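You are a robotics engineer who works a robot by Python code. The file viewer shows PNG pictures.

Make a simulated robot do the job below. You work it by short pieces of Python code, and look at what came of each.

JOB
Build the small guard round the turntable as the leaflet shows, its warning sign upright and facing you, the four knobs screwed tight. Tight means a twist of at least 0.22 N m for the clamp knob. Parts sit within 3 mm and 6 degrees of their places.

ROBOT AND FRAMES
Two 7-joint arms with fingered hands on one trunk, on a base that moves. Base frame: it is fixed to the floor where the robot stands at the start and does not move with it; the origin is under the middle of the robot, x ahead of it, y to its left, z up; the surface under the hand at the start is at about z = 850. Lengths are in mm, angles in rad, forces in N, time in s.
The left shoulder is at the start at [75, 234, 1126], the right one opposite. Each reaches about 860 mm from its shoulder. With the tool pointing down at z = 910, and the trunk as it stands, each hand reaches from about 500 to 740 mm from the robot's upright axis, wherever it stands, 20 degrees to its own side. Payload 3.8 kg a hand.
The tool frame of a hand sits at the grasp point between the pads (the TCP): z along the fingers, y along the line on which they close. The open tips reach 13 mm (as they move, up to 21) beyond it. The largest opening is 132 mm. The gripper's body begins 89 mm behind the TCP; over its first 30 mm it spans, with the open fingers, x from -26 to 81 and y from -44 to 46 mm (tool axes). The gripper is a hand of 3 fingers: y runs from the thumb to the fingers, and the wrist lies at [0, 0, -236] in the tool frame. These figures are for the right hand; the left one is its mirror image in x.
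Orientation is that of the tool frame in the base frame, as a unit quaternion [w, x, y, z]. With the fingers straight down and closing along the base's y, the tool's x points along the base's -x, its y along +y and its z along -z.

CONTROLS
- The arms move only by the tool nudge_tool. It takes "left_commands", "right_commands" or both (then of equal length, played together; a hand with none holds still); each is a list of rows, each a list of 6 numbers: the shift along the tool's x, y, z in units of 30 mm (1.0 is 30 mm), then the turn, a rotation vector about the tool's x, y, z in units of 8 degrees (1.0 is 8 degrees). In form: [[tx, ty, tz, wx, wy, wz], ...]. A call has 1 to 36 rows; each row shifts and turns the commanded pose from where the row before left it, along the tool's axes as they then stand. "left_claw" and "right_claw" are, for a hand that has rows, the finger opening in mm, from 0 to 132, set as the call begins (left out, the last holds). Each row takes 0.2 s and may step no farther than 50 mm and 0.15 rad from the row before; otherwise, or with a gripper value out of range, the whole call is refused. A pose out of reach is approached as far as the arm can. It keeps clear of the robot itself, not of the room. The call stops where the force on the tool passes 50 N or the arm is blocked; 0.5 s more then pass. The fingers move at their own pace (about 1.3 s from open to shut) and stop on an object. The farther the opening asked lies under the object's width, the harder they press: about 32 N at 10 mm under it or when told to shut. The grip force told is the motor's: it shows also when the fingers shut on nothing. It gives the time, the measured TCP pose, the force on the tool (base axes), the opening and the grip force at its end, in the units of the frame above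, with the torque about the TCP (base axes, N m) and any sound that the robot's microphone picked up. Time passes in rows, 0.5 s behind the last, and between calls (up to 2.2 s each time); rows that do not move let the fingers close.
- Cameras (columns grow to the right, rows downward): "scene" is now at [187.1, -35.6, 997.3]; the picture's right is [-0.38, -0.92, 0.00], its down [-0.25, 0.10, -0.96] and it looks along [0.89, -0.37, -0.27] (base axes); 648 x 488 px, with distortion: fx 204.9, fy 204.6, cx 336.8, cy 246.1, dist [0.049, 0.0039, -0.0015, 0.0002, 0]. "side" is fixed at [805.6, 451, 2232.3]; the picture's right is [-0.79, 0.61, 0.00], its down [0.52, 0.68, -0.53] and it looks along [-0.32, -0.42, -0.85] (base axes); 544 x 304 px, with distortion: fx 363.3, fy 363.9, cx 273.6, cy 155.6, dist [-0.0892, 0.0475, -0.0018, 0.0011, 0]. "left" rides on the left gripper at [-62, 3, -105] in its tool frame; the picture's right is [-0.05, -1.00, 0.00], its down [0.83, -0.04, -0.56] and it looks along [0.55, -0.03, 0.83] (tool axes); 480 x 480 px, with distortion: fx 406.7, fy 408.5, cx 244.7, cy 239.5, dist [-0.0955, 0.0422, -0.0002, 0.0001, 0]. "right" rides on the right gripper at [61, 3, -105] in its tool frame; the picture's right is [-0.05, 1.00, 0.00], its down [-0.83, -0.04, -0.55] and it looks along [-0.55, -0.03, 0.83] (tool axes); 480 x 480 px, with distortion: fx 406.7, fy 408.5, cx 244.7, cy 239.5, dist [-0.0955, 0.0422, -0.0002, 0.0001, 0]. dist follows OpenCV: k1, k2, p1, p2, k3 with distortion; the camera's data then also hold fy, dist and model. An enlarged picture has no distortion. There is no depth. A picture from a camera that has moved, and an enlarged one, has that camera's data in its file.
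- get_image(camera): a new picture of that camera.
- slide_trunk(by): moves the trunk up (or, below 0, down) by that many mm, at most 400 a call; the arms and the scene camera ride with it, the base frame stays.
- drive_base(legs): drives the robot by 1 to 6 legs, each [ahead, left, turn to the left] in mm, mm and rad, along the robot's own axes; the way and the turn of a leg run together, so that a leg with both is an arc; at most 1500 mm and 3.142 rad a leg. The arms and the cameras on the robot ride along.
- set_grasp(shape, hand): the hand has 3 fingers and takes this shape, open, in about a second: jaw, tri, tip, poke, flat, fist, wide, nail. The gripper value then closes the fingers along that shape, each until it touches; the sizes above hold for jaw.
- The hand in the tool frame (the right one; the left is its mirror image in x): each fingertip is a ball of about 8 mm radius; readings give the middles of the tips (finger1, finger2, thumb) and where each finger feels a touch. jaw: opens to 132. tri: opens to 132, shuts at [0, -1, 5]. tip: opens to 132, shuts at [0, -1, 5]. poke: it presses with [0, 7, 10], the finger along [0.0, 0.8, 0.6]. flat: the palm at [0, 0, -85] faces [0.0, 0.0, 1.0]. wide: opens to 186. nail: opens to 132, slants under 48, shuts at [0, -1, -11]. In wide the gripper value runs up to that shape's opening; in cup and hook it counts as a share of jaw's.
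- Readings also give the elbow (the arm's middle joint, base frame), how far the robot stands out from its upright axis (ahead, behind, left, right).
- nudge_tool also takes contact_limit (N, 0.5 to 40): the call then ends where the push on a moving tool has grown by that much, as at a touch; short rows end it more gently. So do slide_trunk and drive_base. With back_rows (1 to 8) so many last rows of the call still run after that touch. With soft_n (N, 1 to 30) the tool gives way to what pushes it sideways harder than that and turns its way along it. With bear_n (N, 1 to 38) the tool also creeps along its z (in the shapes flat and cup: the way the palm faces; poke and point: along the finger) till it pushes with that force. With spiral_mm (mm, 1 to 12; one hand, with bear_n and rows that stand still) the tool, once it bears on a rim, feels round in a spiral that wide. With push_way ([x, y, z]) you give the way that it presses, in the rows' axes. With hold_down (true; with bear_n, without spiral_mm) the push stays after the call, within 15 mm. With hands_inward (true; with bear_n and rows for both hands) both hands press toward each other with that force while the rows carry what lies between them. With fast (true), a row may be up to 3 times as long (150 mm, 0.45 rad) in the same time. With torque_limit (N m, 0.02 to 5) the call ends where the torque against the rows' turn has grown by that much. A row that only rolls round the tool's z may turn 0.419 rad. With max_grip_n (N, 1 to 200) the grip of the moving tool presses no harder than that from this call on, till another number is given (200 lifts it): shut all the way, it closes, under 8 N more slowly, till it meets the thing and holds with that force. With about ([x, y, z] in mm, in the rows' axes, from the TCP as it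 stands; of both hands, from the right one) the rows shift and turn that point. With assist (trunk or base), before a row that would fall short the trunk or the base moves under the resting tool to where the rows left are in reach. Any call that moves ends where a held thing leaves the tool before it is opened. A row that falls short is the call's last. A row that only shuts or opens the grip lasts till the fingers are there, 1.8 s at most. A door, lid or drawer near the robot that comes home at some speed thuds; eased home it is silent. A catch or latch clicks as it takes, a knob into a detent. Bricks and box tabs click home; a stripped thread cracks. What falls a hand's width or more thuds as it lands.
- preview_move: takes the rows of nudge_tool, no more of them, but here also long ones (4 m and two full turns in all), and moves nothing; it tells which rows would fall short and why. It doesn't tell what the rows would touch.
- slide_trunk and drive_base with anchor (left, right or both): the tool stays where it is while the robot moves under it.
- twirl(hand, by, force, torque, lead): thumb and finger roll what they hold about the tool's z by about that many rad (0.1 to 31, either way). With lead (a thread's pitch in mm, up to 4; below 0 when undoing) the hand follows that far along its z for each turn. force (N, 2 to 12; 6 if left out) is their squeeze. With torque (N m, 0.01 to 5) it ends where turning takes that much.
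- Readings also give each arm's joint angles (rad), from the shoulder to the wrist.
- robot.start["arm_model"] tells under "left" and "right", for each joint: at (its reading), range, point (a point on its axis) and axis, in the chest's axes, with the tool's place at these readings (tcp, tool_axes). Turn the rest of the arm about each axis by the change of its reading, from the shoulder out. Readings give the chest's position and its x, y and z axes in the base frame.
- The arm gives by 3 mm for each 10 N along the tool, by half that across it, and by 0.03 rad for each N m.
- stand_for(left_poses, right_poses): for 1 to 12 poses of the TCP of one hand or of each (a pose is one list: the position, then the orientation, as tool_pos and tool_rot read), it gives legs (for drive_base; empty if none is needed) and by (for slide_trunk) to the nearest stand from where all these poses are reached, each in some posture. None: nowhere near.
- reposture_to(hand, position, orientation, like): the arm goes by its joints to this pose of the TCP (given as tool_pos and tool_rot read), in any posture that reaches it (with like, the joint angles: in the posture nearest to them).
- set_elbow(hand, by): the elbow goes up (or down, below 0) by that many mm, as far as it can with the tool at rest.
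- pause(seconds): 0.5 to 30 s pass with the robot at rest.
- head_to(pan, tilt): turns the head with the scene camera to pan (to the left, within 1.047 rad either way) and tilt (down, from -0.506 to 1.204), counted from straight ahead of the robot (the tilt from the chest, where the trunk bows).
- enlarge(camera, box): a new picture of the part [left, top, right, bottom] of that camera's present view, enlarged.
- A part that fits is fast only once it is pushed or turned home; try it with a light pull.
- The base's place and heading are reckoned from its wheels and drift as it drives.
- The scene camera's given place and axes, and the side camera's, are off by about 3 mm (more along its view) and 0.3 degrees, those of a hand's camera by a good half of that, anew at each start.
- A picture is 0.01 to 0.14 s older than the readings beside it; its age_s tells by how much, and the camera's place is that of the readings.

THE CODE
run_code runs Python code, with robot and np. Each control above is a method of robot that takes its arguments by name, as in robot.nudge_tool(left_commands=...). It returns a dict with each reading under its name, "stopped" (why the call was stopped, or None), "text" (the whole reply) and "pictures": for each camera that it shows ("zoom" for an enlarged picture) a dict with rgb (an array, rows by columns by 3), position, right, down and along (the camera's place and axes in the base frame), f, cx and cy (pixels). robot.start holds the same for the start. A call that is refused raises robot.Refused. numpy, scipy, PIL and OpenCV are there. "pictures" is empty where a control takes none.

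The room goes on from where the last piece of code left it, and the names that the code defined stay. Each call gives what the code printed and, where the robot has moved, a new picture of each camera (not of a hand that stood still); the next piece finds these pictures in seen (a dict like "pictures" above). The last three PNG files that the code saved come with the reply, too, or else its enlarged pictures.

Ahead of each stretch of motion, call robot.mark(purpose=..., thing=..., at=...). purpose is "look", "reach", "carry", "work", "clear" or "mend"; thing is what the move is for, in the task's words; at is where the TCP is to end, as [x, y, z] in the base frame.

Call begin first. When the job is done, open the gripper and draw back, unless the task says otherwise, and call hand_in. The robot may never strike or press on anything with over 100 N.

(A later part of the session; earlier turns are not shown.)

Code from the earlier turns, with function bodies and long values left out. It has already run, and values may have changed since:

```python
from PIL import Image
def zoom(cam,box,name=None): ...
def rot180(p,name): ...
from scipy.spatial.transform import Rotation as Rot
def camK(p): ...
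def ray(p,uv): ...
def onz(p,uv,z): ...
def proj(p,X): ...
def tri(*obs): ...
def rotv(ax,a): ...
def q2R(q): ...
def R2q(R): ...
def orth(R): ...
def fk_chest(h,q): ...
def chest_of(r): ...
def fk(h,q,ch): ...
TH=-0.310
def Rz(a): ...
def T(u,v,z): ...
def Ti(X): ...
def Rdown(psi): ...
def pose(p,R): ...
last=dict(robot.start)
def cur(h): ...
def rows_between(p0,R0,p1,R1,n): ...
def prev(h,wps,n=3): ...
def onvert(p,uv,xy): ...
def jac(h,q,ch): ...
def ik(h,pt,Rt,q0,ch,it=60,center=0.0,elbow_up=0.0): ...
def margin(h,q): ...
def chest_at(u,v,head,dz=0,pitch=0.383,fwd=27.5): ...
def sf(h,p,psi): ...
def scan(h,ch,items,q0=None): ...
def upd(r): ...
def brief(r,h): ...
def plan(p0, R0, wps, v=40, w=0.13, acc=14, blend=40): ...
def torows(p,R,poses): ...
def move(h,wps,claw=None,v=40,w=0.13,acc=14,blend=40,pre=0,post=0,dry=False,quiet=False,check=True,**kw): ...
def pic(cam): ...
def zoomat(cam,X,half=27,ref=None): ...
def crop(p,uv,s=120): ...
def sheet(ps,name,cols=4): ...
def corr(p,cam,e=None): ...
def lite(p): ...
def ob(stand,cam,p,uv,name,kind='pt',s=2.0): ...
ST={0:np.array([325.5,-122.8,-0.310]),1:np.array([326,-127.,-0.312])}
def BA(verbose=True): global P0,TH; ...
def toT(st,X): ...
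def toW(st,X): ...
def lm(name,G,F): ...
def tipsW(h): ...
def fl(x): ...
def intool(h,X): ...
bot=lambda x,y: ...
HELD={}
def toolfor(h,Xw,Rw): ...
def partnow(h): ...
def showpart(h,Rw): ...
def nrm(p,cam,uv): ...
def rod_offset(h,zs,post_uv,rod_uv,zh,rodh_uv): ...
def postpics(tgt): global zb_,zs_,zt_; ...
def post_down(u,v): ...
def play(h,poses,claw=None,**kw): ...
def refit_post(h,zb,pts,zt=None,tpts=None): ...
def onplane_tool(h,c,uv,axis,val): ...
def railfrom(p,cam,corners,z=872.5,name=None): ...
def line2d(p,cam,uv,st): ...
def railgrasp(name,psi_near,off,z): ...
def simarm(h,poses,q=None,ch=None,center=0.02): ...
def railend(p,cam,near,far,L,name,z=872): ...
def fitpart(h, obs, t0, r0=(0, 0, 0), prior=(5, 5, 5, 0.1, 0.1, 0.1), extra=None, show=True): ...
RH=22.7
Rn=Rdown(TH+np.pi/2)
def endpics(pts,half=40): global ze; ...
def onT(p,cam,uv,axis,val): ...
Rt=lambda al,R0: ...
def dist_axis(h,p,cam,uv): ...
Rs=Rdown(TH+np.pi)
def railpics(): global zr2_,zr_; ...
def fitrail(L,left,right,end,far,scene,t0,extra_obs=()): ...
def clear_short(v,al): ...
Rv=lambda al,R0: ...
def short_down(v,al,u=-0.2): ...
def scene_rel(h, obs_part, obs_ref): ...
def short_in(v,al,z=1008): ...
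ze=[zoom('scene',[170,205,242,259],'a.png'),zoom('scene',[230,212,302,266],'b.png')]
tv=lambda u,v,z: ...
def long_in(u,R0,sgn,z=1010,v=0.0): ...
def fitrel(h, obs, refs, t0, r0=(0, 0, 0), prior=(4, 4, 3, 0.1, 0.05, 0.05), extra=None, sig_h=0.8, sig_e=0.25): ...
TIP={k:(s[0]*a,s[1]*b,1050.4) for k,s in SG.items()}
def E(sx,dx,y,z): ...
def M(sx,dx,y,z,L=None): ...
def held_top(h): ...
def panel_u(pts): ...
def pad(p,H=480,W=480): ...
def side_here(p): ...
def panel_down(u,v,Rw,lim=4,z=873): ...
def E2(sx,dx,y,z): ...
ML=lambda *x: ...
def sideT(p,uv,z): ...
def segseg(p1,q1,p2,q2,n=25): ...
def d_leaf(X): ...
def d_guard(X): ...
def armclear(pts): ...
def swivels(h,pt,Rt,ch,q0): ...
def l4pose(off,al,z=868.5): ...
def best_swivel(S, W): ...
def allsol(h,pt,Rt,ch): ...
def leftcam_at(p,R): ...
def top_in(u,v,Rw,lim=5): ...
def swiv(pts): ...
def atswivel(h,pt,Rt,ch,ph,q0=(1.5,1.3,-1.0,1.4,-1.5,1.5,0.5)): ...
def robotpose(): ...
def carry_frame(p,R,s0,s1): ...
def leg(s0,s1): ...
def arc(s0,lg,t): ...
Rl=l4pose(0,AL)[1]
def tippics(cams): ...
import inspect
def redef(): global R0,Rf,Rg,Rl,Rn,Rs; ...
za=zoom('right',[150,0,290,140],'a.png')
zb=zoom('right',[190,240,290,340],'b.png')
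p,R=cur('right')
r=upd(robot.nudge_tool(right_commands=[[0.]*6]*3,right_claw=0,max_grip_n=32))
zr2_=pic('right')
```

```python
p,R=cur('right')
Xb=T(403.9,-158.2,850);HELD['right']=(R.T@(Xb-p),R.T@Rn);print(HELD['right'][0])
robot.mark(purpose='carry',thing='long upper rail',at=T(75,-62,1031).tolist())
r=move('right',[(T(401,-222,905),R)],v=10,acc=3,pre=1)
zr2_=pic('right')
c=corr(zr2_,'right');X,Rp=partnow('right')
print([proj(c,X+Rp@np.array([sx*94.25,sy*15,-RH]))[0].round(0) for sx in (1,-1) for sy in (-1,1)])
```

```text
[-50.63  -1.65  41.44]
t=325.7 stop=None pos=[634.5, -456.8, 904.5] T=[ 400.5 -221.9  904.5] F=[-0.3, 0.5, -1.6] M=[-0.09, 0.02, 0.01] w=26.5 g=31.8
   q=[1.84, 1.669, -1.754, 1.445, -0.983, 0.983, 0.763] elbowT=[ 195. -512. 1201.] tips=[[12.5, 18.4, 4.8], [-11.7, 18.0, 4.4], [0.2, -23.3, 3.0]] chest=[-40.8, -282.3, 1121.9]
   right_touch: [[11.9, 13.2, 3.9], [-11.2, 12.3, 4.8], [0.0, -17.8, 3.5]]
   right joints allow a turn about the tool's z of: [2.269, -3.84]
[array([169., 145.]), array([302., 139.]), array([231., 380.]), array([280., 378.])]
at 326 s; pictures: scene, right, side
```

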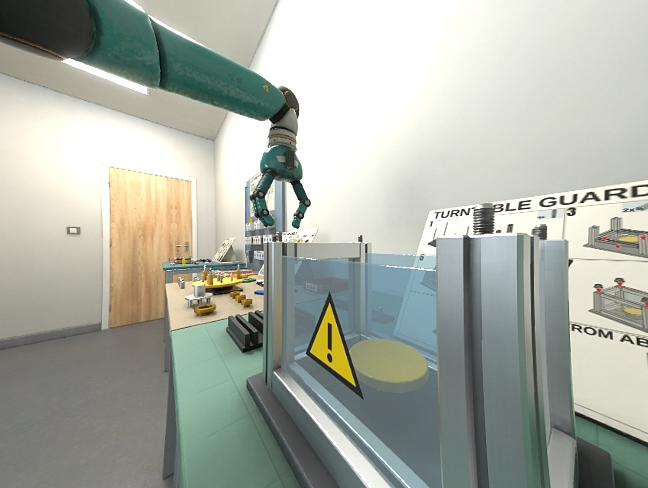

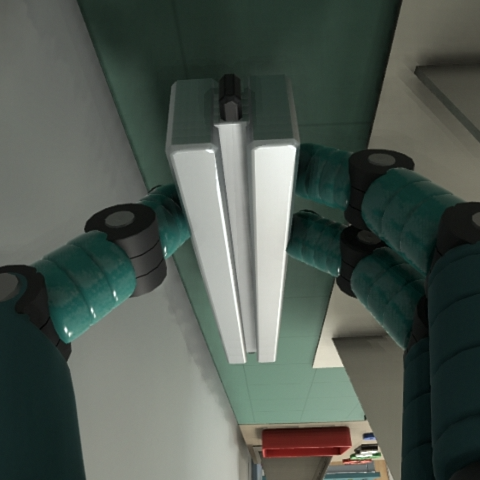

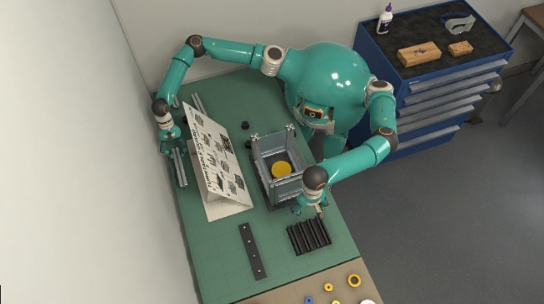

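```python
zr3=pic('right');Image.fromarray(zr3['rgb']).save('a.png')
p,R=cur('right')
wps=[(T(395,-226,1040),R),(T(385,-228,1120),R),(T(365,-230,1180),R)]
poses=move('right',wps,v=30,acc=8,dry=True)
S=simarm('right',poses)
for (pp,RR),(q,e,pts) in zip(poses,S): print(Ti(pp).round(0),round(e,1),armclear(pts),q.round(2))
s0=robotpose();s1=np.array([-345,-125,0.47])
print(leg(s0,s1))
for f in (0.25,0.5,0.75,1):
    s=s0+(s1-s0)*f;pp,RR=carry_frame(*poses[-1],s0,s);t,Rp=HELD['right'];X=pp+RR@t;D=(RR@Rp)[:,0]
    print(f,Ti(pp).round(0),Ti(X+94*D).round(0),Ti(X-94*D).round(0))
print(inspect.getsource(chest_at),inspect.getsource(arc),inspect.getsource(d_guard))
```

```text
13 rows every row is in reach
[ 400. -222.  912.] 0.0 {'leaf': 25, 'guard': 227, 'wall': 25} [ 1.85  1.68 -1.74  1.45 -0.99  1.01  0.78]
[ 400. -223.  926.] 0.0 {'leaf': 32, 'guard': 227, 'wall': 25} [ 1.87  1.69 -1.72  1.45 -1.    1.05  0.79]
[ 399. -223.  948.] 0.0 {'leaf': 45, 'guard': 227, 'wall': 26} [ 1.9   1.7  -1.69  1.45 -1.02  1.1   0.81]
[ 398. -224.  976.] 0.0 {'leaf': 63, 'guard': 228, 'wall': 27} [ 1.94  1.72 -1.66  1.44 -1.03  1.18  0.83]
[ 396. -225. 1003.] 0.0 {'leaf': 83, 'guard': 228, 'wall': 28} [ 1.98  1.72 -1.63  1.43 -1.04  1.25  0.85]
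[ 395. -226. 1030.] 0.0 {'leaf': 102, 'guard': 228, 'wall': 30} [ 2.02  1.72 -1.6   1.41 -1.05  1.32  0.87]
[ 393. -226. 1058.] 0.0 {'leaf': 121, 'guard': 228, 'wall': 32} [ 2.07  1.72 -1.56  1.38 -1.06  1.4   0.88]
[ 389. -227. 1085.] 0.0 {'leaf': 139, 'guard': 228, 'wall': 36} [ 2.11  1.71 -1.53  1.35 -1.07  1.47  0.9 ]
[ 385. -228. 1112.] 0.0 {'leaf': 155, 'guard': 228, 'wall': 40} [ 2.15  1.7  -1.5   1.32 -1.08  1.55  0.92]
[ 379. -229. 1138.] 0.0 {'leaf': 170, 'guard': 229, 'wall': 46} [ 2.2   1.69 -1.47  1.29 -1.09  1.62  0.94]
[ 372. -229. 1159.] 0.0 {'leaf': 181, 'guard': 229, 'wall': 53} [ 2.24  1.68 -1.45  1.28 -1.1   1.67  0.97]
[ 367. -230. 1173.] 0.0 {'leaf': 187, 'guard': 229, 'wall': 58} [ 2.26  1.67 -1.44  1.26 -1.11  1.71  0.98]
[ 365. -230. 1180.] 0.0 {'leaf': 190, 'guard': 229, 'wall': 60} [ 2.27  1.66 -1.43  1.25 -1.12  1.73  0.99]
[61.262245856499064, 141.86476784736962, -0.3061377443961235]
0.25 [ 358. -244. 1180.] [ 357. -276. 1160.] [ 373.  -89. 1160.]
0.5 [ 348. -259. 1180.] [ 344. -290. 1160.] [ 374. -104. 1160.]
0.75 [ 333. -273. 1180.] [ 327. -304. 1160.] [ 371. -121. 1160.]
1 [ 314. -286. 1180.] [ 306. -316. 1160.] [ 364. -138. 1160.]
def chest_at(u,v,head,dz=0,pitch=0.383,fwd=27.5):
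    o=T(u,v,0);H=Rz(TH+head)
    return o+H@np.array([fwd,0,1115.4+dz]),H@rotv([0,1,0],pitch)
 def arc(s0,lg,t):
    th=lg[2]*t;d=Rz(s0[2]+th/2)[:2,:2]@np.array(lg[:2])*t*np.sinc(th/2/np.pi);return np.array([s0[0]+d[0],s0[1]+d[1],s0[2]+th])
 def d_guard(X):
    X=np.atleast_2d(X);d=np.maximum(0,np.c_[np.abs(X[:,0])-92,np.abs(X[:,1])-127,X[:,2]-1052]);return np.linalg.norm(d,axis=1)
at 326 s; pictures: scene, side, a.png
```

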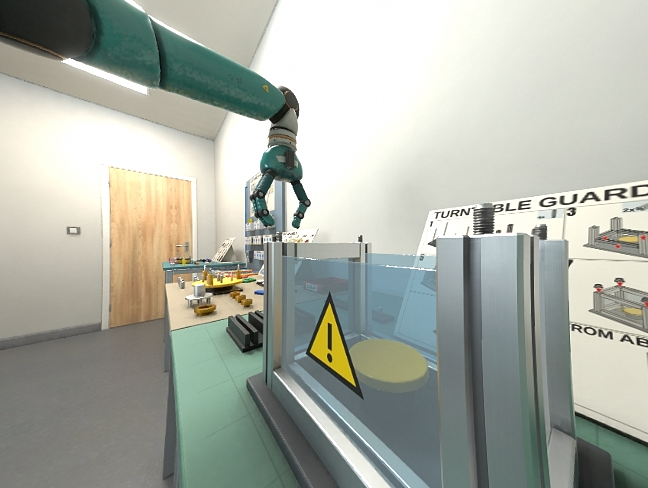

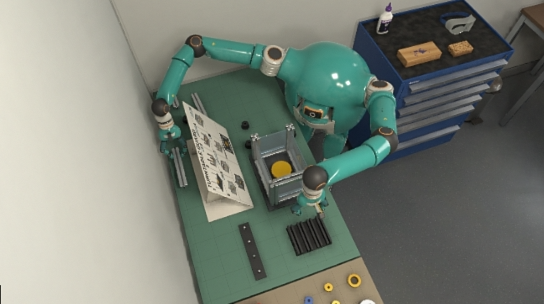

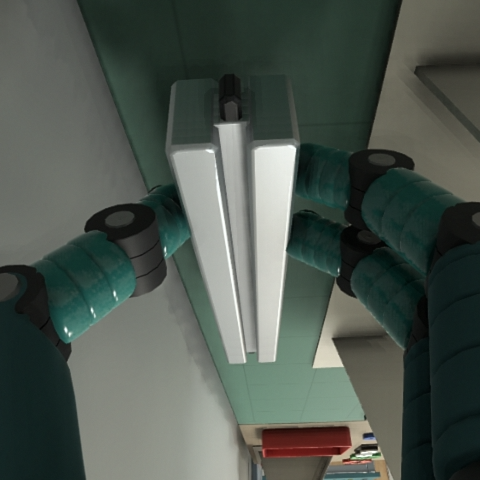

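```python
r=move('right',wps,v=28,acc=7)
zr2_=pic('right')
```

```text
t=328.8 stop=None pos=[599.1, -453.7, 1178.0] T=[ 365.8 -229.7 1178. ] F=[0.0, 0.2, -0.7] M=[-0.11, 0.01, 0.01] w=26.6 g=31.6
   q=[2.375, 1.667, -1.501, 1.243, -1.107, 1.74, 0.979] elbowT=[ 178. -504. 1255.] tips=[[12.5, 18.4, 4.8], [-11.7, 18.0, 4.4], [0.2, -23.3, 3.0]] chest=[-37.8, -280.4, 1114.2]
   right_touch: [[11.5, 12.9, 3.8], [-10.9, 12.3, 4.8], [-1.2, -16.9, 4.0]]
   right joints allow a turn about the tool's z of: [1.92, -4.014]
at 329 s; pictures: scene, right, side
```

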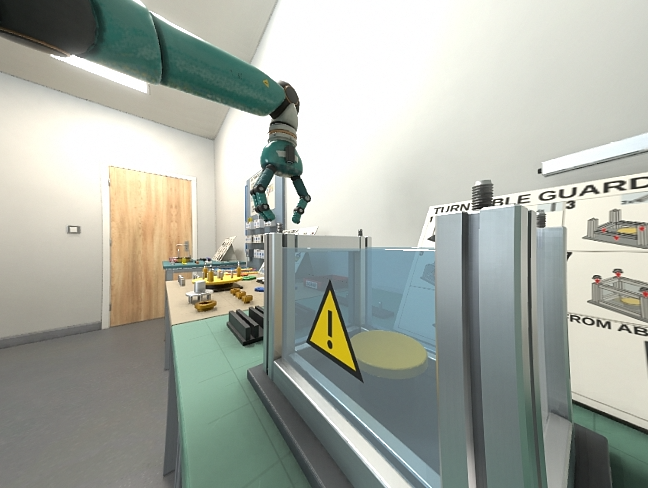

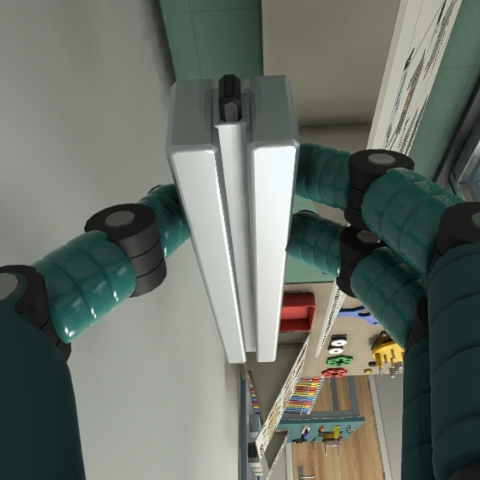

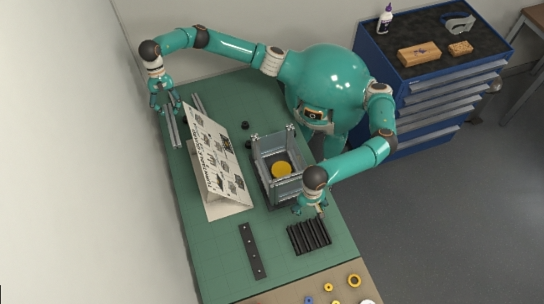

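```python
s0=robotpose();s1=np.array([-345,-125,0.47])
chq=chest_of(last);print(chq[0],Ti(chq[0]),chest_at(*s0)[0])
# sag-corrected hold
p,R=cur('right');t,Rp=HELD['right']
Rsag=Rot.from_rotvec([0,0.06,0]).as_matrix();piv=np.array([0,0,4.])
HELD['right']=(piv+Rsag@(t-piv),Rsag@Rp)
c=corr(zr2_,'right');X,Rq=partnow('right')
print([proj(c,X+Rq@np.array([sx*94.25,sy*15,-RH]))[0].round(0) for sx in (1,-1) for sy in (-1,1)])
pp,RR=carry_frame(p,R,s0,s1);ch=chest_at(*s1)
def seq(wl,p0,R0,q,ch,h='right'):
    for nm,wps in wl:
        poses=plan(p0,R0,wps,40,0.13);S=simarm(h,poses,q,ch);q=S[-1][0];p0,R0=poses[-1]
        cl=[armclear(s[2]) for s in S]
        print(nm,len(poses),'err',round(max(s[1] for s in S),1),{k:min(c[k] for c in cl) for k in cl[0]},'elbow',Ti(S[-1][2][3]).round(0),q.round(2))
    return p0,R0,q
Rl1=Rdown(TH+1.661);Rs1=Rdown(TH+1.605)
wl=[('far',[(T(200,-170,1170),toolfor('right',T(75,0,1070),Rn)[1]),toolfor('right',T(75,0,1080),Rn),toolfor('right',T(75,0,1012),Rn)]),
 ('l1',[(T(75,-70,1100),Rl),(T(130,-400,1080),Rn),(T(242,-475,950),Rl1),(T(242,-475,868),Rl1)]),
 ('near',[(T(230,-470,1000),Rl1),(T(-60,-250,1100),Rn),(T(-75,0,1090),Rn),(T(-75,0,1030),Rn)]),
 ('s1',[(T(-75,0,1100),Rn),(T(100,-400,1080),Rn),(T(353,-568,950),Rs1),(T(353,-568,868),Rs1)]),
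 ('right',[(T(340,-560,980),Rs1),(T(60,-300,1100),Rs),(T(0,-110,1090),Rs),(T(0,-110,1030),Rs)]),
 ('k2',[(T(0,-110,1100),Rs),(T(200,-400,1080),Rn),(T(321,-431,950),Rn),(T(321,-431,868),Rn)]),
]
_=seq(wl,pp,RR,np.array(last['right_joint angles']),ch)
print(robot.start['arm_model']['right'])
```

```text
[ -37.8 -280.4 1114.2] [-293.68 -257.04 1114.2 ] [ -36.37 -279.87 1115.4 ]
[array([171., 145.]), array([303., 138.]), array([232., 360.]), array([280., 359.])]
far 13 err 0.0 {'leaf': 224, 'guard': 155, 'wall': 133} elbow [  82. -463. 1243.] [ 2.19  1.55 -1.42  2.31 -1.2   1.1   1.7 ]
l1 19 err 0.0 {'leaf': 118, 'guard': 153, 'wall': 38} elbow [ -20. -574. 1209.] [ 1.76  2.03 -1.77  1.72 -1.3   1.18  0.37]
near 23 err 0.0 {'leaf': 121, 'guard': 135, 'wall': 37} elbow [ 121. -224. 1238.] [ 2.19  0.78 -1.12  2.16 -1.15  1.62  2.38]
s1 25 err 0.0 {'leaf': 181, 'guard': 137, 'wall': 35} elbow [  63. -521. 1160.] [ 1.45  1.68 -1.51  0.85 -1.1   1.34 -0.11]
right 24 err 0.0 {'leaf': 173, 'guard': 153, 'wall': 49} elbow [ 125. -379. 1227.] [ 2.05  1.26 -1.05  2.36 -1.08  1.66  0.52]
k2 23 err 0.0 {'leaf': 64, 'guard': 153, 'wall': 63} elbow [  50. -529. 1183.] [ 1.56  1.76 -1.49  1.41 -1.27  1.28  0.45]
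{'at': [0.747, 2.53387, -0.03718, 1.41215, -0.66078, 2.0094, 1.65126], 'range': [[-1.15192, 2.96706], [-0.40143, 2.56563], [-2.56563, 2.56563], [0.03491, 2.51327], [-2.86234, 2.86234], [-2.00713, 2.00713], [-3.00197, 3.00197]], 'point': [[20.0, -173.9, 0.0], [33.9, -241.3, 5.2], [-6.6, -301.2, 69.4], [-78.7, -435.9, 238.2], [-29.9, -447.9, 324.3], [107.2, -433.3, 472.4], [127.8, -433.3, 421.4]], 'axis': [[0.0, -0.9553, 0.2955], [-0.7337, -0.2008, -0.6491], [-0.4182, -0.6195, 0.6644], [-0.5078, 0.7659, 0.3945], [0.6776, 0.0723, 0.7319], [-0.0744, 0.9968, -0.0296], [0.3746, 0.0005, -0.9272]], 'slides': [False, False, False, False, False, False, False], 'tcp': [195.8, -433.2, 253.3], 'tool_axes': [[-0.9272, 0.0002, -0.3746], [0.0, 1.0, 0.0005], [0.3746, 0.0005, -0.9272]]}
at 329 s; pictures: none, as the robot has not moved
```

```python
lg=leg(robotpose(),s1);print(lg)
r=upd(robot.drive_base(legs=[lg],anchor='left'));print(r['stopped']);brief(r,'right');print(robotpose(),Ti(cur('left')[0]))
r=upd(robot.head_to(pan=-0.3,tilt=0.0))
tp_=tippics({'scene':'ABCD','left':'AB'})
```

```text
[61.262245856499064, 141.86476784736962, -0.3061377443961235]
None
t=332.6 stop=None pos=[531.9, -494.3, 1178.0] T=[ 314.  -288.7 1178. ] F=[0.0, 0.3, -1.0] M=[-0.07, 0.1, -0.03] w=26.5 g=32.1
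   q=[2.374, 1.667, -1.501, 1.243, -1.107, 1.738, 0.979] elbowT=[  50. -491. 1254.] tips=[[12.5, 18.4, 4.8], [-11.7, 18.0, 4.4], [0.2, -23.3, 3.0]] chest=[-20.2, -131.8, 1114.4]
   right_touch: [[12.1, 12.9, 4.2], [-10.9, 13.0, 5.8], [-0.1, -17.2, 3.3]]
[-349.26 -126.43    0.47] [   8.74  271.31 1085.4 ]
at 334 s; pictures: scene, right, side, a.png
```

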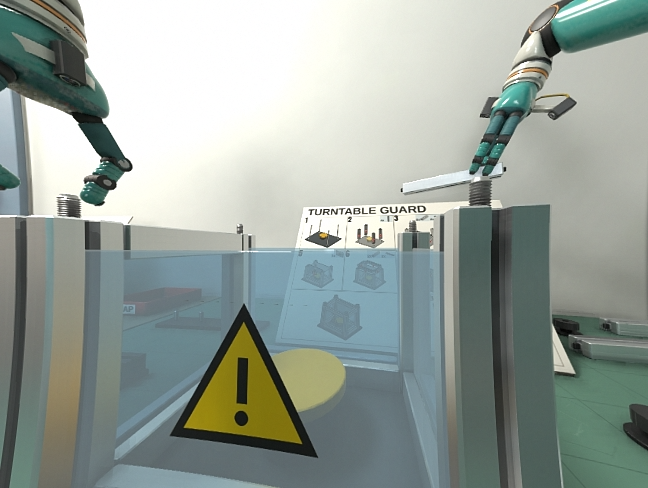

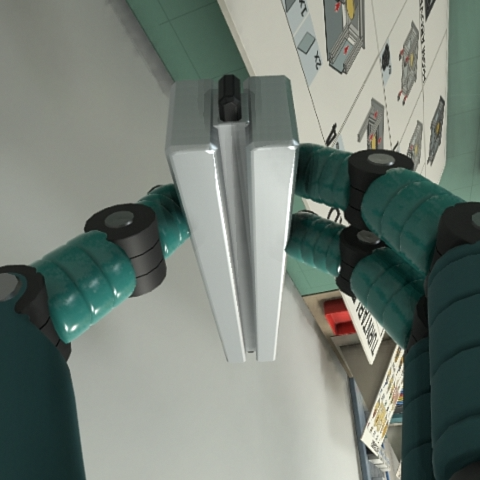

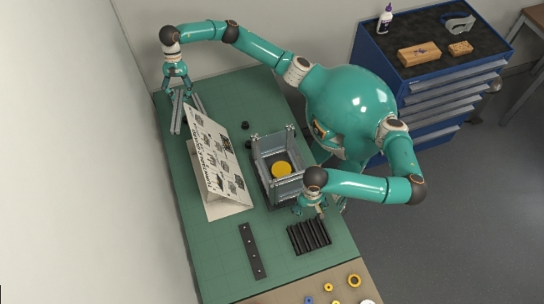

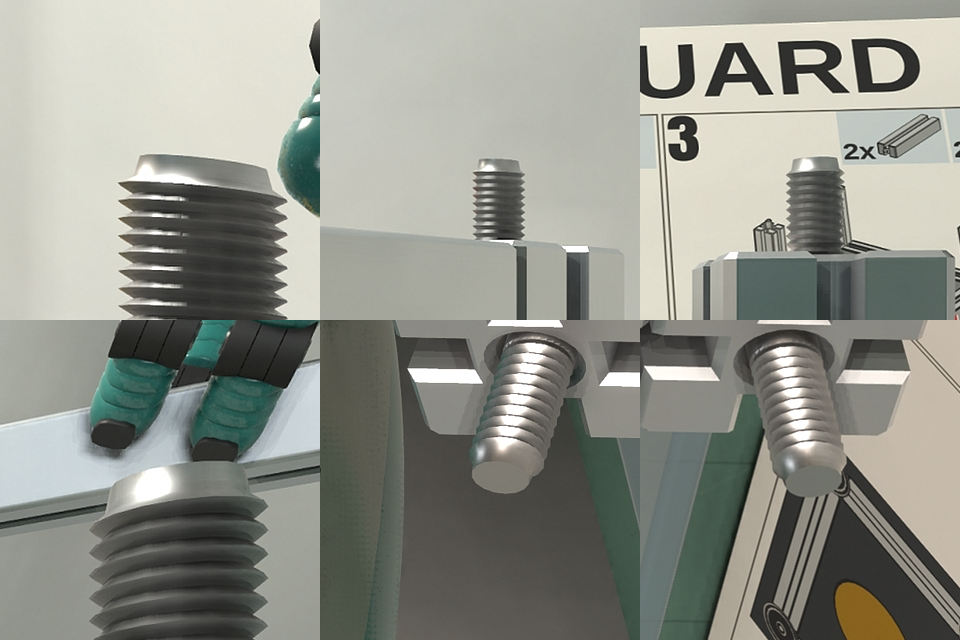

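```python
ST[3]=ST[2].copy()
for (cam,k),uv in {('scene','A'):(203,162),('scene','B'):(499,160),('scene','C'):(815,159),('scene','D'):(181,472),('left','A'):(501,477),('left','B'):(813,480)}.items():
    ob(3,cam,tp_[cam,k],uv,k+'.tip')
BA();redef()
print(robotpose(),Ti(cur('right')[0]),Ti(cur('left')[0]))
za=zoom('right',[150,40,320,210],'a.png');zb=zoom('right',[205,310,295,400],'b.png')
X,Rq=partnow('right');ref=pic('scene')
zc=zoom('scene',[390,130,520,228],'c.png')
```

```text
{'a': 75.0, 'b': 109.8, 'zt': 1050.5, 'zs': 1036.4, 'zp': 862.8, 'pin': 11.8, 'zpin': 868.8}
scene [ 0.67 -0.69 -5.01] [-1.17  1.11 -0.29] +- [0.42 0.6  0.34]
left [-0.26  1.05  2.01] [-2.13  1.89  1.63] +- [0.34 0.41 0.55]
right [-0.11 -0.25  2.7 ] [ 0.27 -1.42 -1.92] +- [0.68 0.75 1.05]
side [ 0.15  0.11 -1.54] [ 0.2   0.47 -1.24] +- [1.87 1.88 3.17]
stand 0 [ 323.61 -122.59] -0.3129 +- [0.32 0.33] 0.0012
stand 1 [ 322.57 -125.27] -0.3197 +- [0.29 0.32] 0.0008
stand 2 [ 319.73 -124.23] -0.308 +- [0.46 0.34] 0.002
stand 3 [ 320.1  -125.62] -0.3167 +- [0.37 0.39] 0.0027
P1 [ 220.09  179.87 1032.74] +- [0.37 0.4  0.72]
P2 [ 220.24  240.19 1032.58] +- [0.4  0.58 0.76]
P3 [ 221.34  300.66 1033.01] +- [0.42 0.59 0.77]
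k1 [  67.57 -304.81  874.2 ] +- [0.49 0.5  0.69]
k3 [  82.41 -196.57  874.04] +- [0.56 0.66 0.81]
big residuals [(1, 'left', 'B.base', array([ 0.5 , -0.97])), (1, 'left', 'C.base', array([ 0.13, -0.93])), (0, 'left', 'D.base', array([-1.09,  0.15])), (0, 'side', 'C.tip', array([-1.04, -0.95])), (0, 'side', 'P2', array([0.83, 1.04])), (0, 'side', 'P3', array([-0.5 ,  1.11])), (1, 'left', 'B.tip', array([-1.16,  0.63])), (1, 'left', 'A.base', array([-0.48, -1.01])), (1, 'left', 'A.pu', array([ 0.01, -1.06])), (1, 'left', 'A.base', array([-0.03,  1.34])), (1, 'left', 'A.pu', array([0.2 , 1.21])), (1, 'left', 'A.tip', array([1.45, 0.06])), (2, 'left', 'A.tip', array([ 1.12, -0.79])), (3, 'left', 'B.tip', array([0.07, 0.96]))]
[-348.77 -128.37    0.48] [ 315.54 -284.04 1178.4 ] [   5.01  273.06 1085.4 ]
at 334 s; pictures: a.png, b.png, c.png
```

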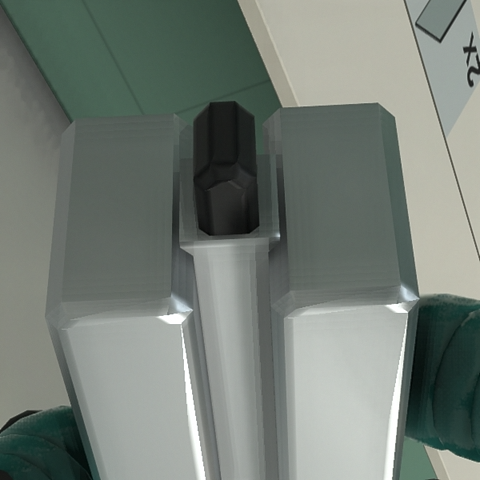

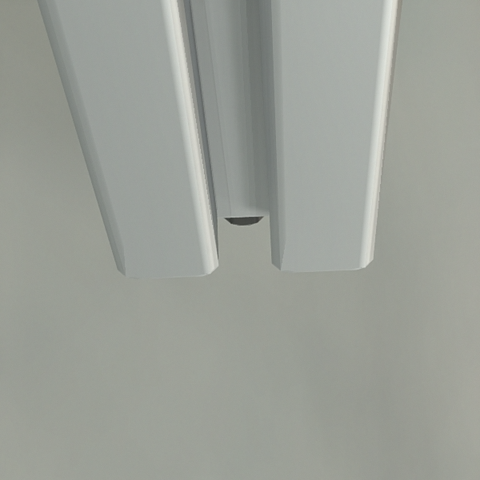

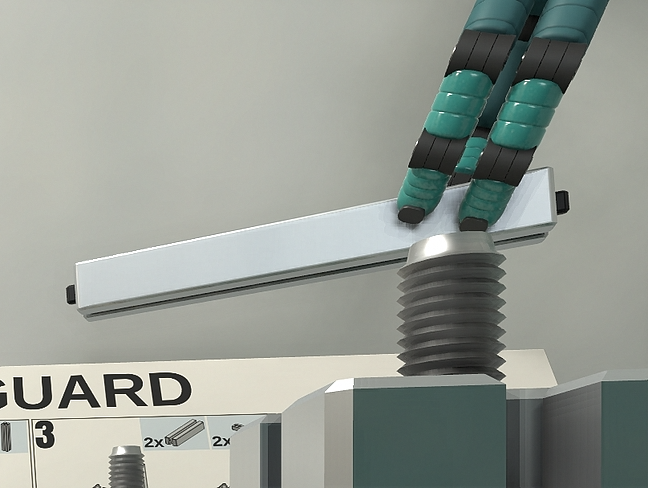

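```python
H=94.25
obs=[('right',za,(46,313),(H,-15,0)),('right',za,(421,297),(H,15,0)),('right',za,(64,116),(H,-15,RH)),('right',za,(393,102),(H,15,RH)),
('right',zb,(118,278),(-H,-15,0)),('right',zb,(374,269),(-H,15,0)),
('scene',zc,(76,262),(-H,15,0)),('scene',zc,(552,167),(H,15,0)),('scene',zc,(79,312),(-H,15,RH)),('scene',zc,(557,229),(H,15,RH))]
t,Rp=HELD['right'];t0=t-Rp@[0,0,RH];r0=Rot.from_matrix(Rp).as_rotvec();print(t0,r0)
tp,Rp,_=fitrel('right',obs,[],t0,r0)
HELD['right']=(tp+Rp@[0,0,RH],Rp)
pf,Rf_=toolfor('right',T(75,0,1047),Rn);print(Ti(pf))
wps=[(T(200,-170,1172),Rf_,60),(toolfor('right',T(75,0,1090),Rn)[0],Rf_,25),(pf,Rf_)]
poses=move('right',wps,v=32,acc=8,dry=True)
t,Rp=HELD['right']
for (pp,RR),(q,e,pts) in zip(poses,simarm('right',poses)):
    X=pp+RR@t;D=(RR@Rp)[:,0];print(Ti(pp).round(0),Ti(X+94*D).round(0),Ti(X-94*D).round(0),round(e,1),armclear(pts),q.round(2))
```

```text
[-58.    -1.65  23.88] [0.   0.44 0.  ]
t [-56.41  -4.13  21.55] rot(mrad) [ 16.84 443.81   7.24] extra [] res [[-0.0, -0.4], [0.0, -0.6], [-0.2, 0.6], [0.1, 0.2], [0.1, 0.3], [-0.1, -0.0], [-0.3, 1.2], [0.4, 1.1], [-0.3, -0.9], [0.0, -1.4]] {'right': array([ 1.8, -1.7,  0. ]), 'scene': array([-2. ,  2. , -0.3])}
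[  71.44  -60.24 1064.99]
16 rows every row is in reach
[ 310. -279. 1178.] [ 303. -313. 1162.] [ 361. -134. 1151.] 0.0 {'leaf': 231, 'guard': 155, 'wall': 140} [ 2.37  1.68 -1.49  1.27 -1.1   1.73  0.99]
[ 300. -268. 1178.] [ 294. -303. 1161.] [ 346. -122. 1151.] 0.0 {'leaf': 231, 'guard': 155, 'wall': 140} [ 2.36  1.69 -1.48  1.32 -1.08  1.72  1.01]
[ 284. -253. 1177.] [ 280. -287. 1160.] [ 323. -105. 1152.] 0.0 {'leaf': 232, 'guard': 155, 'wall': 138} [ 2.36  1.69 -1.46  1.39 -1.05  1.71  1.03]
[ 263. -232. 1175.] [ 260. -266. 1159.] [ 293.  -81. 1152.] 0.0 {'leaf': 233, 'guard': 155, 'wall': 136} [ 2.35  1.7  -1.44  1.48 -1.01  1.69  1.05]
[ 242. -211. 1174.] [ 241. -245. 1157.] [ 263.  -59. 1153.] 0.0 {'leaf': 234, 'guard': 155, 'wall': 136} [ 2.35  1.7  -1.42  1.55 -0.98  1.66  1.08]
[ 220. -191. 1172.] [ 222. -225. 1154.] [ 234.  -37. 1152.] 0.0 {'leaf': 236, 'guard': 155, 'wall': 137} [ 2.34  1.7  -1.4   1.63 -0.95  1.63  1.11]
[ 199. -171. 1167.] [ 202. -205. 1149.] [ 207.  -17. 1148.] 0.0 {'leaf': 238, 'guard': 155, 'wall': 138} [ 2.34  1.69 -1.39  1.71 -0.93  1.59  1.15]
[ 178. -152. 1160.] [ 182. -186. 1142.] [ 183.    2. 1142.] 0.0 {'leaf': 240, 'guard': 155, 'wall': 140} [ 2.33  1.68 -1.38  1.79 -0.92  1.54  1.21]
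[ 157. -133. 1151.] [ 161. -167. 1133.] [ 161.   21. 1133.] 0.0 {'leaf': 242, 'guard': 155, 'wall': 143} [ 2.33  1.67 -1.36  1.88 -0.92  1.49  1.28]
[ 136. -115. 1140.] [ 140. -149. 1122.] [ 140.   39. 1122.] 0.0 {'leaf': 245, 'guard': 155, 'wall': 148} [ 2.32  1.66 -1.35  1.96 -0.94  1.43  1.37]
[ 115.  -97. 1130.] [ 118. -131. 1112.] [ 118.   57. 1112.] 0.0 {'leaf': 247, 'guard': 154, 'wall': 155} [ 2.32  1.63 -1.35  2.04 -0.95  1.38  1.45]
[  94.  -79. 1119.] [  97. -113. 1101.] [  97.   75. 1101.] 0.0 {'leaf': 247, 'guard': 154, 'wall': 165} [ 2.32  1.59 -1.34  2.11 -0.98  1.33  1.55]
[  76.  -64. 1106.] [  79.  -98. 1088.] [  79.   90. 1088.] 0.0 {'leaf': 245, 'guard': 154, 'wall': 175} [ 2.31  1.55 -1.34  2.17 -1.01  1.27  1.63]
[  71.  -60. 1087.] [  75.  -94. 1069.] [  75.   94. 1069.] 0.0 {'leaf': 240, 'guard': 154, 'wall': 177} [ 2.28  1.55 -1.35  2.21 -1.05  1.23  1.66]
[  71.  -60. 1072.] [  75.  -94. 1054.] [  75.   94. 1054.] 0.0 {'leaf': 235, 'guard': 154, 'wall': 175} [ 2.25  1.55 -1.36  2.24 -1.09  1.2   1.67]
[  71.  -60. 1065.] [  75.  -94. 1047.] [  75.   94. 1047.] 0.0 {'leaf': 232, 'guard': 154, 'wall': 175} [ 2.23  1.56 -1.36  2.25 -1.1   1.18  1.67]
at 334 s; pictures: scene, side
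```

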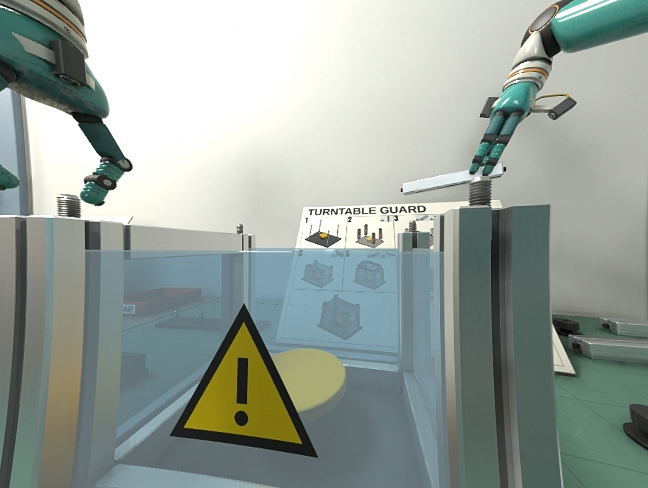

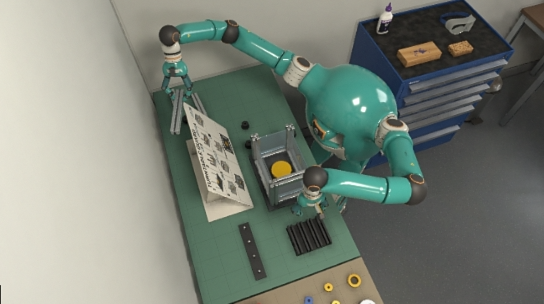

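```python
tp,Rp,_=fitrel('right',obs[:6],[],t0,r0)
HELD['right']=(tp+Rp@[0,0,RH],Rp);obs_l4=obs[:6]
pf,Rf_=toolfor('right',T(75,0,1047),Rn);print(Ti(pf))
robot.mark(purpose='carry',thing='long upper rail',at=toolfor('right',T(75,0,1011.6),Rn)[0].tolist())
wps=[(T(200,-170,1172),Rf_,60),(toolfor('right',T(75,0,1090),Rn)[0],Rf_,25),(pf,Rf_)]
r=move('right',wps,v=32,acc=7)
showpart('right',Rn)
endpics([T(75,102,1052),T(75,-102,1052)],half=24)
zl=zoomat('left',T(75,95,1055),half=70);Image.fromarray(zl['rgb']).save('c.png')
```

```text
t [-57.15  -1.86  21.7 ] rot(mrad) [  7.69 447.85   8.92] extra [] res [[-0.3, -0.3], [0.1, -0.4], [-0.2, 0.4], [0.4, 0.2], [0.1, -0.0], [-0.1, -0.0]] {'right': array([ 0. ,  0.2, -0.3])}
[  73.74  -60.93 1064.52]
t=337.3 stop=None pos=[370.3, -206.9, 1064.6] T=[  73.   -61.6 1064.6] F=[0.1, -0.2, -2.0] M=[-0.08, 0.04, 0.0] w=26.5 g=31.8
   q=[2.321, 1.564, -1.471, 2.257, -1.103, 1.143, 1.655] elbowT=[  72. -463. 1260.] tips=[[12.5, 18.4, 4.8], [-12.0, 17.2, 4.9], [0.2, -23.3, 3.0]] chest=[-20.9, -132.5, 1114.0]
   right_touch: [[12.3, 13.2, 4.1], [-11.3, 12.9, 5.0], [0.2, -17.0, 2.3]]
   right joints allow a turn about the tool's z of: [1.396, -4.712]
part T [  74.3    -0.66 1047.14] rot err mrad (table axes) [ 0.9 -4.2  0.7]
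at 337 s; pictures: scene, right, side, a.png, b.png, c.png
```

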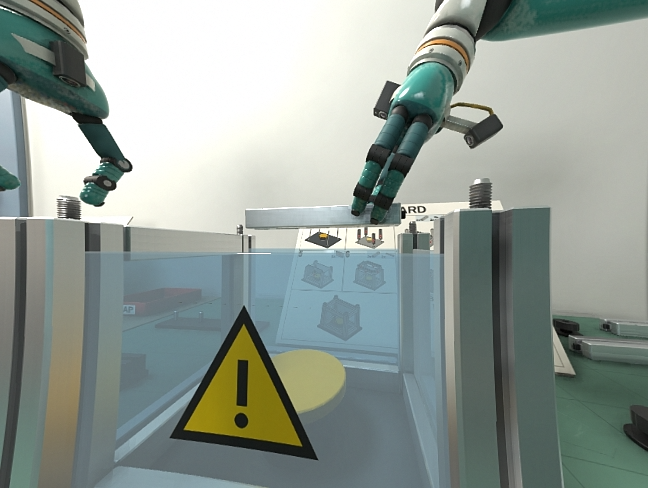

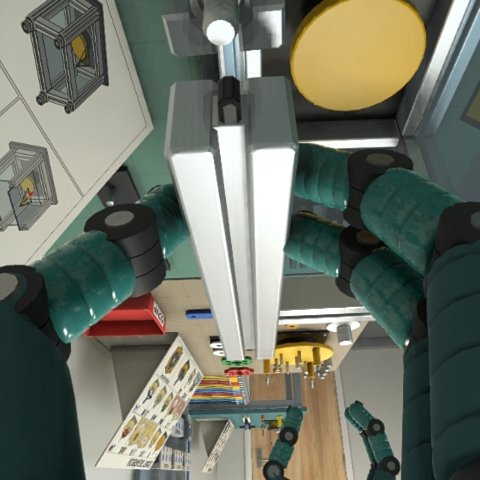

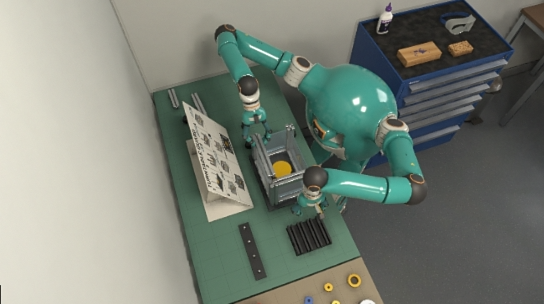

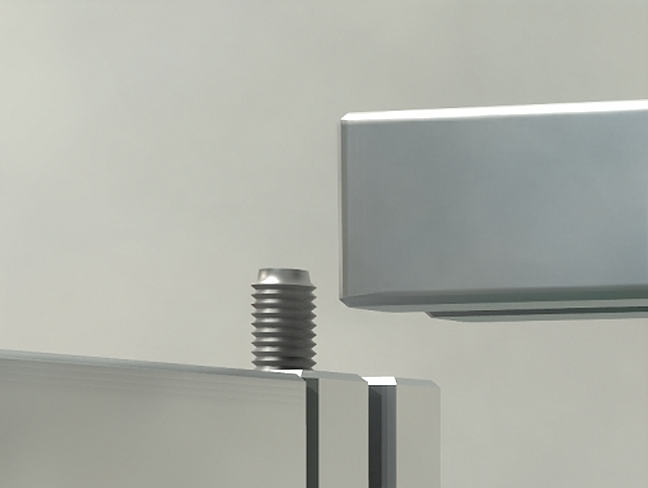

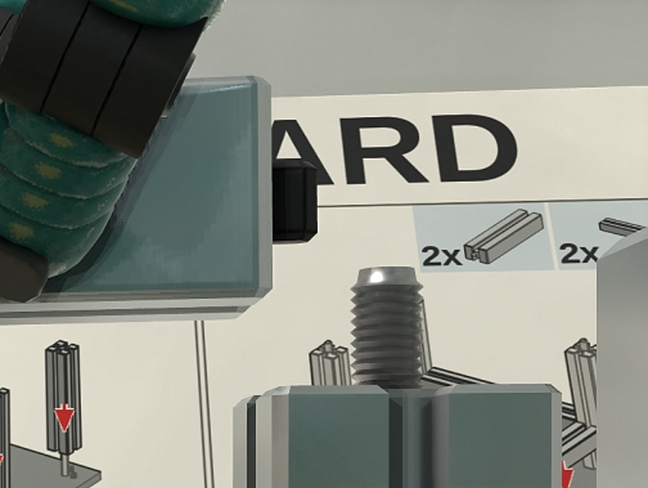

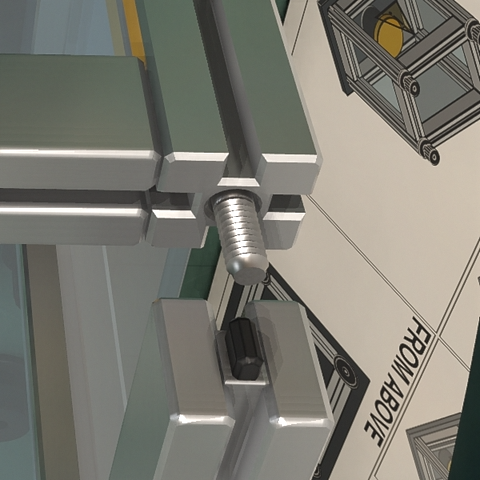

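```python
za=zoom('right',[140,0,320,180],'a.png');zb=zoom('right',[205,310,295,400],'b.png')
```

```text
at 337 s; pictures: a.png, b.png
```

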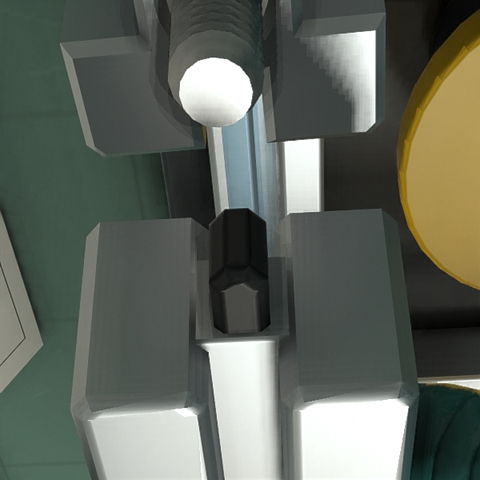

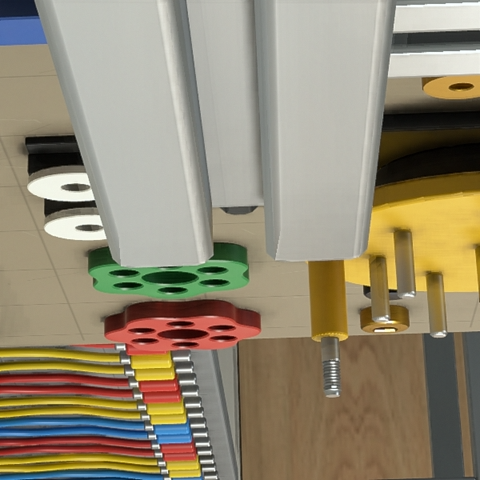

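```python
obs=[('right',za,(70,407),(H,-15,0)),('right',za,(421,391),(H,15,0)),('right',za,(88,222),(H,-15,RH)),('right',za,(394,208),(H,15,RH)),
('right',zb,(113,267),(-H,-15,0)),('right',zb,(366,259),(-H,15,0)),
('left',zl,(169,421),(-H,15,0)),('left',zl,(335,424),(-H,-15,0)),('left',zl,(158,298),(-H,15,RH)),('left',zl,(304,301),(-H,-15,RH)),
('scene',ze[0],(341,113),(-H,15,0)),('scene',ze[0],(341,307),(-H,15,RH)),('scene',ze[1],(270,75),(H,15,0)),('scene',ze[1],(272,298),(H,15,RH))]
refs=[('right',za,(216,92),TIP['C']),('left',zl,(249,274),TIP['B']),('scene',ze[0],(283,269),TIP['B']),('scene',ze[1],(386,268),TIP['C'])]
t,Rp=HELD['right'];t0=t-Rp@[0,0,RH];r0=Rot.from_matrix(Rp).as_rotvec()
tp,Rp,_=fitrel('right',obs,refs,t0,r0)
HELD['right']=(tp+Rp@[0,0,RH],Rp);showpart('right',Rn)
print('post C corners',[onT(za,'right',uv,2,1036.5).round(1) for uv in [(92,157),(379,131)]],'tip',onT(za,'right',(216,92),2,1050.5).round(1))
print('post B corners',[onT(zl,'left',uv,2,1036.5).round(1) for uv in [(150,248),(297,251),(166,154),(320,156)]],'tip',onT(zl,'left',(249,274),2,1050.5).round(1))
```

```text
t [-56.09  -2.34  22.45] rot(mrad) [ 16.43 457.63  13.89] extra [] res [[-0.2, -0.3], [0.1, -0.4], [-0.4, 0.2], [0.4, 0.0], [-0.2, 0.2], [-0.1, -0.1], [0.4, -0.6], [0.3, -0.2], [-1.0, 0.1], [0.4, 0.5], [-0.6, 0.6], [-0.2, -0.7], [0.2, 0.5], [0.2, -0.8], ('ref', [0.5, 0.6]), ('ref', [-0.2, 0.4]), ('ref', [0.7, 0.4]), ('ref', [-0.2, 0.2])] {'left': array([ 0.1, -0.2,  0.7]), 'right': array([-0.8, -1.3,  0.6]), 'scene': array([-1.2, -0.1, -0.2])}
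part T [  74.95   -1.51 1046.01] rot err mrad (table axes) [ -8.8 -11.6  -6. ]
post C corners [array([  90. ,  -94.7, 1036.5]), array([  61.4,  -96. , 1036.5])] tip [  76.1 -109.5 1050.5]
post B corners [array([  60.4,   97.5, 1036.5]), array([  89.7,   97.5, 1036.5]), array([  59.3,  127.3, 1036.5]), array([  87.9,  127.7, 1036.5])] tip [  74.5  112.  1050.5]
at 337 s; pictures: none, as the robot has not moved
```

```python
r=top_in(75.0,0.0,Rn,lim=5)
endpics([T(75,102,1030),T(75,-102,1030)],half=24)
zl=zoomat('left',T(75,95,1035),half=70);Image.fromarray(zl['rgb']).save('c.png')
```

```text
t=340.4 stop=stopped in row 13 (right hand): the force on the tool changed by as much as was asked; the commanded pose now lies on the row's line, as far along as the tool got pos=[371.8, -205.4, 1029.2] T=[  74.   -59.7 1029.2] F=[-0.7, 0.9, -1.5] M=[-0.08, 0.05, 0.0] w=26.6 g=31.9
   q=[2.239, 1.567, -1.494, 2.297, -1.169, 1.063, 1.651] elbowT=[  78. -460. 1250.] tips=[[12.5, 18.4, 4.8], [-12.4, 17.1, 4.0], [0.2, -23.3, 3.0]] chest=[-20.9, -132.5, 1113.9]
   right_touch: [[12.3, 13.8, 4.9], [-11.5, 11.5, 4.1], [-0.5, -16.0, 2.4]]
   right joints allow a turn about the tool's z of: [1.396, -4.712]
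   stopped in row 13 (right hand): the force on the tool changed by as much as was asked; the commanded pose now lies on the row's line, as far along as the tool got
part T [  75.15    0.47 1010.82] rot err mrad (table axes) [-4.8  6.6  1. ]
at 340 s; pictures: scene, right, side, a.png, b.png, c.png
```

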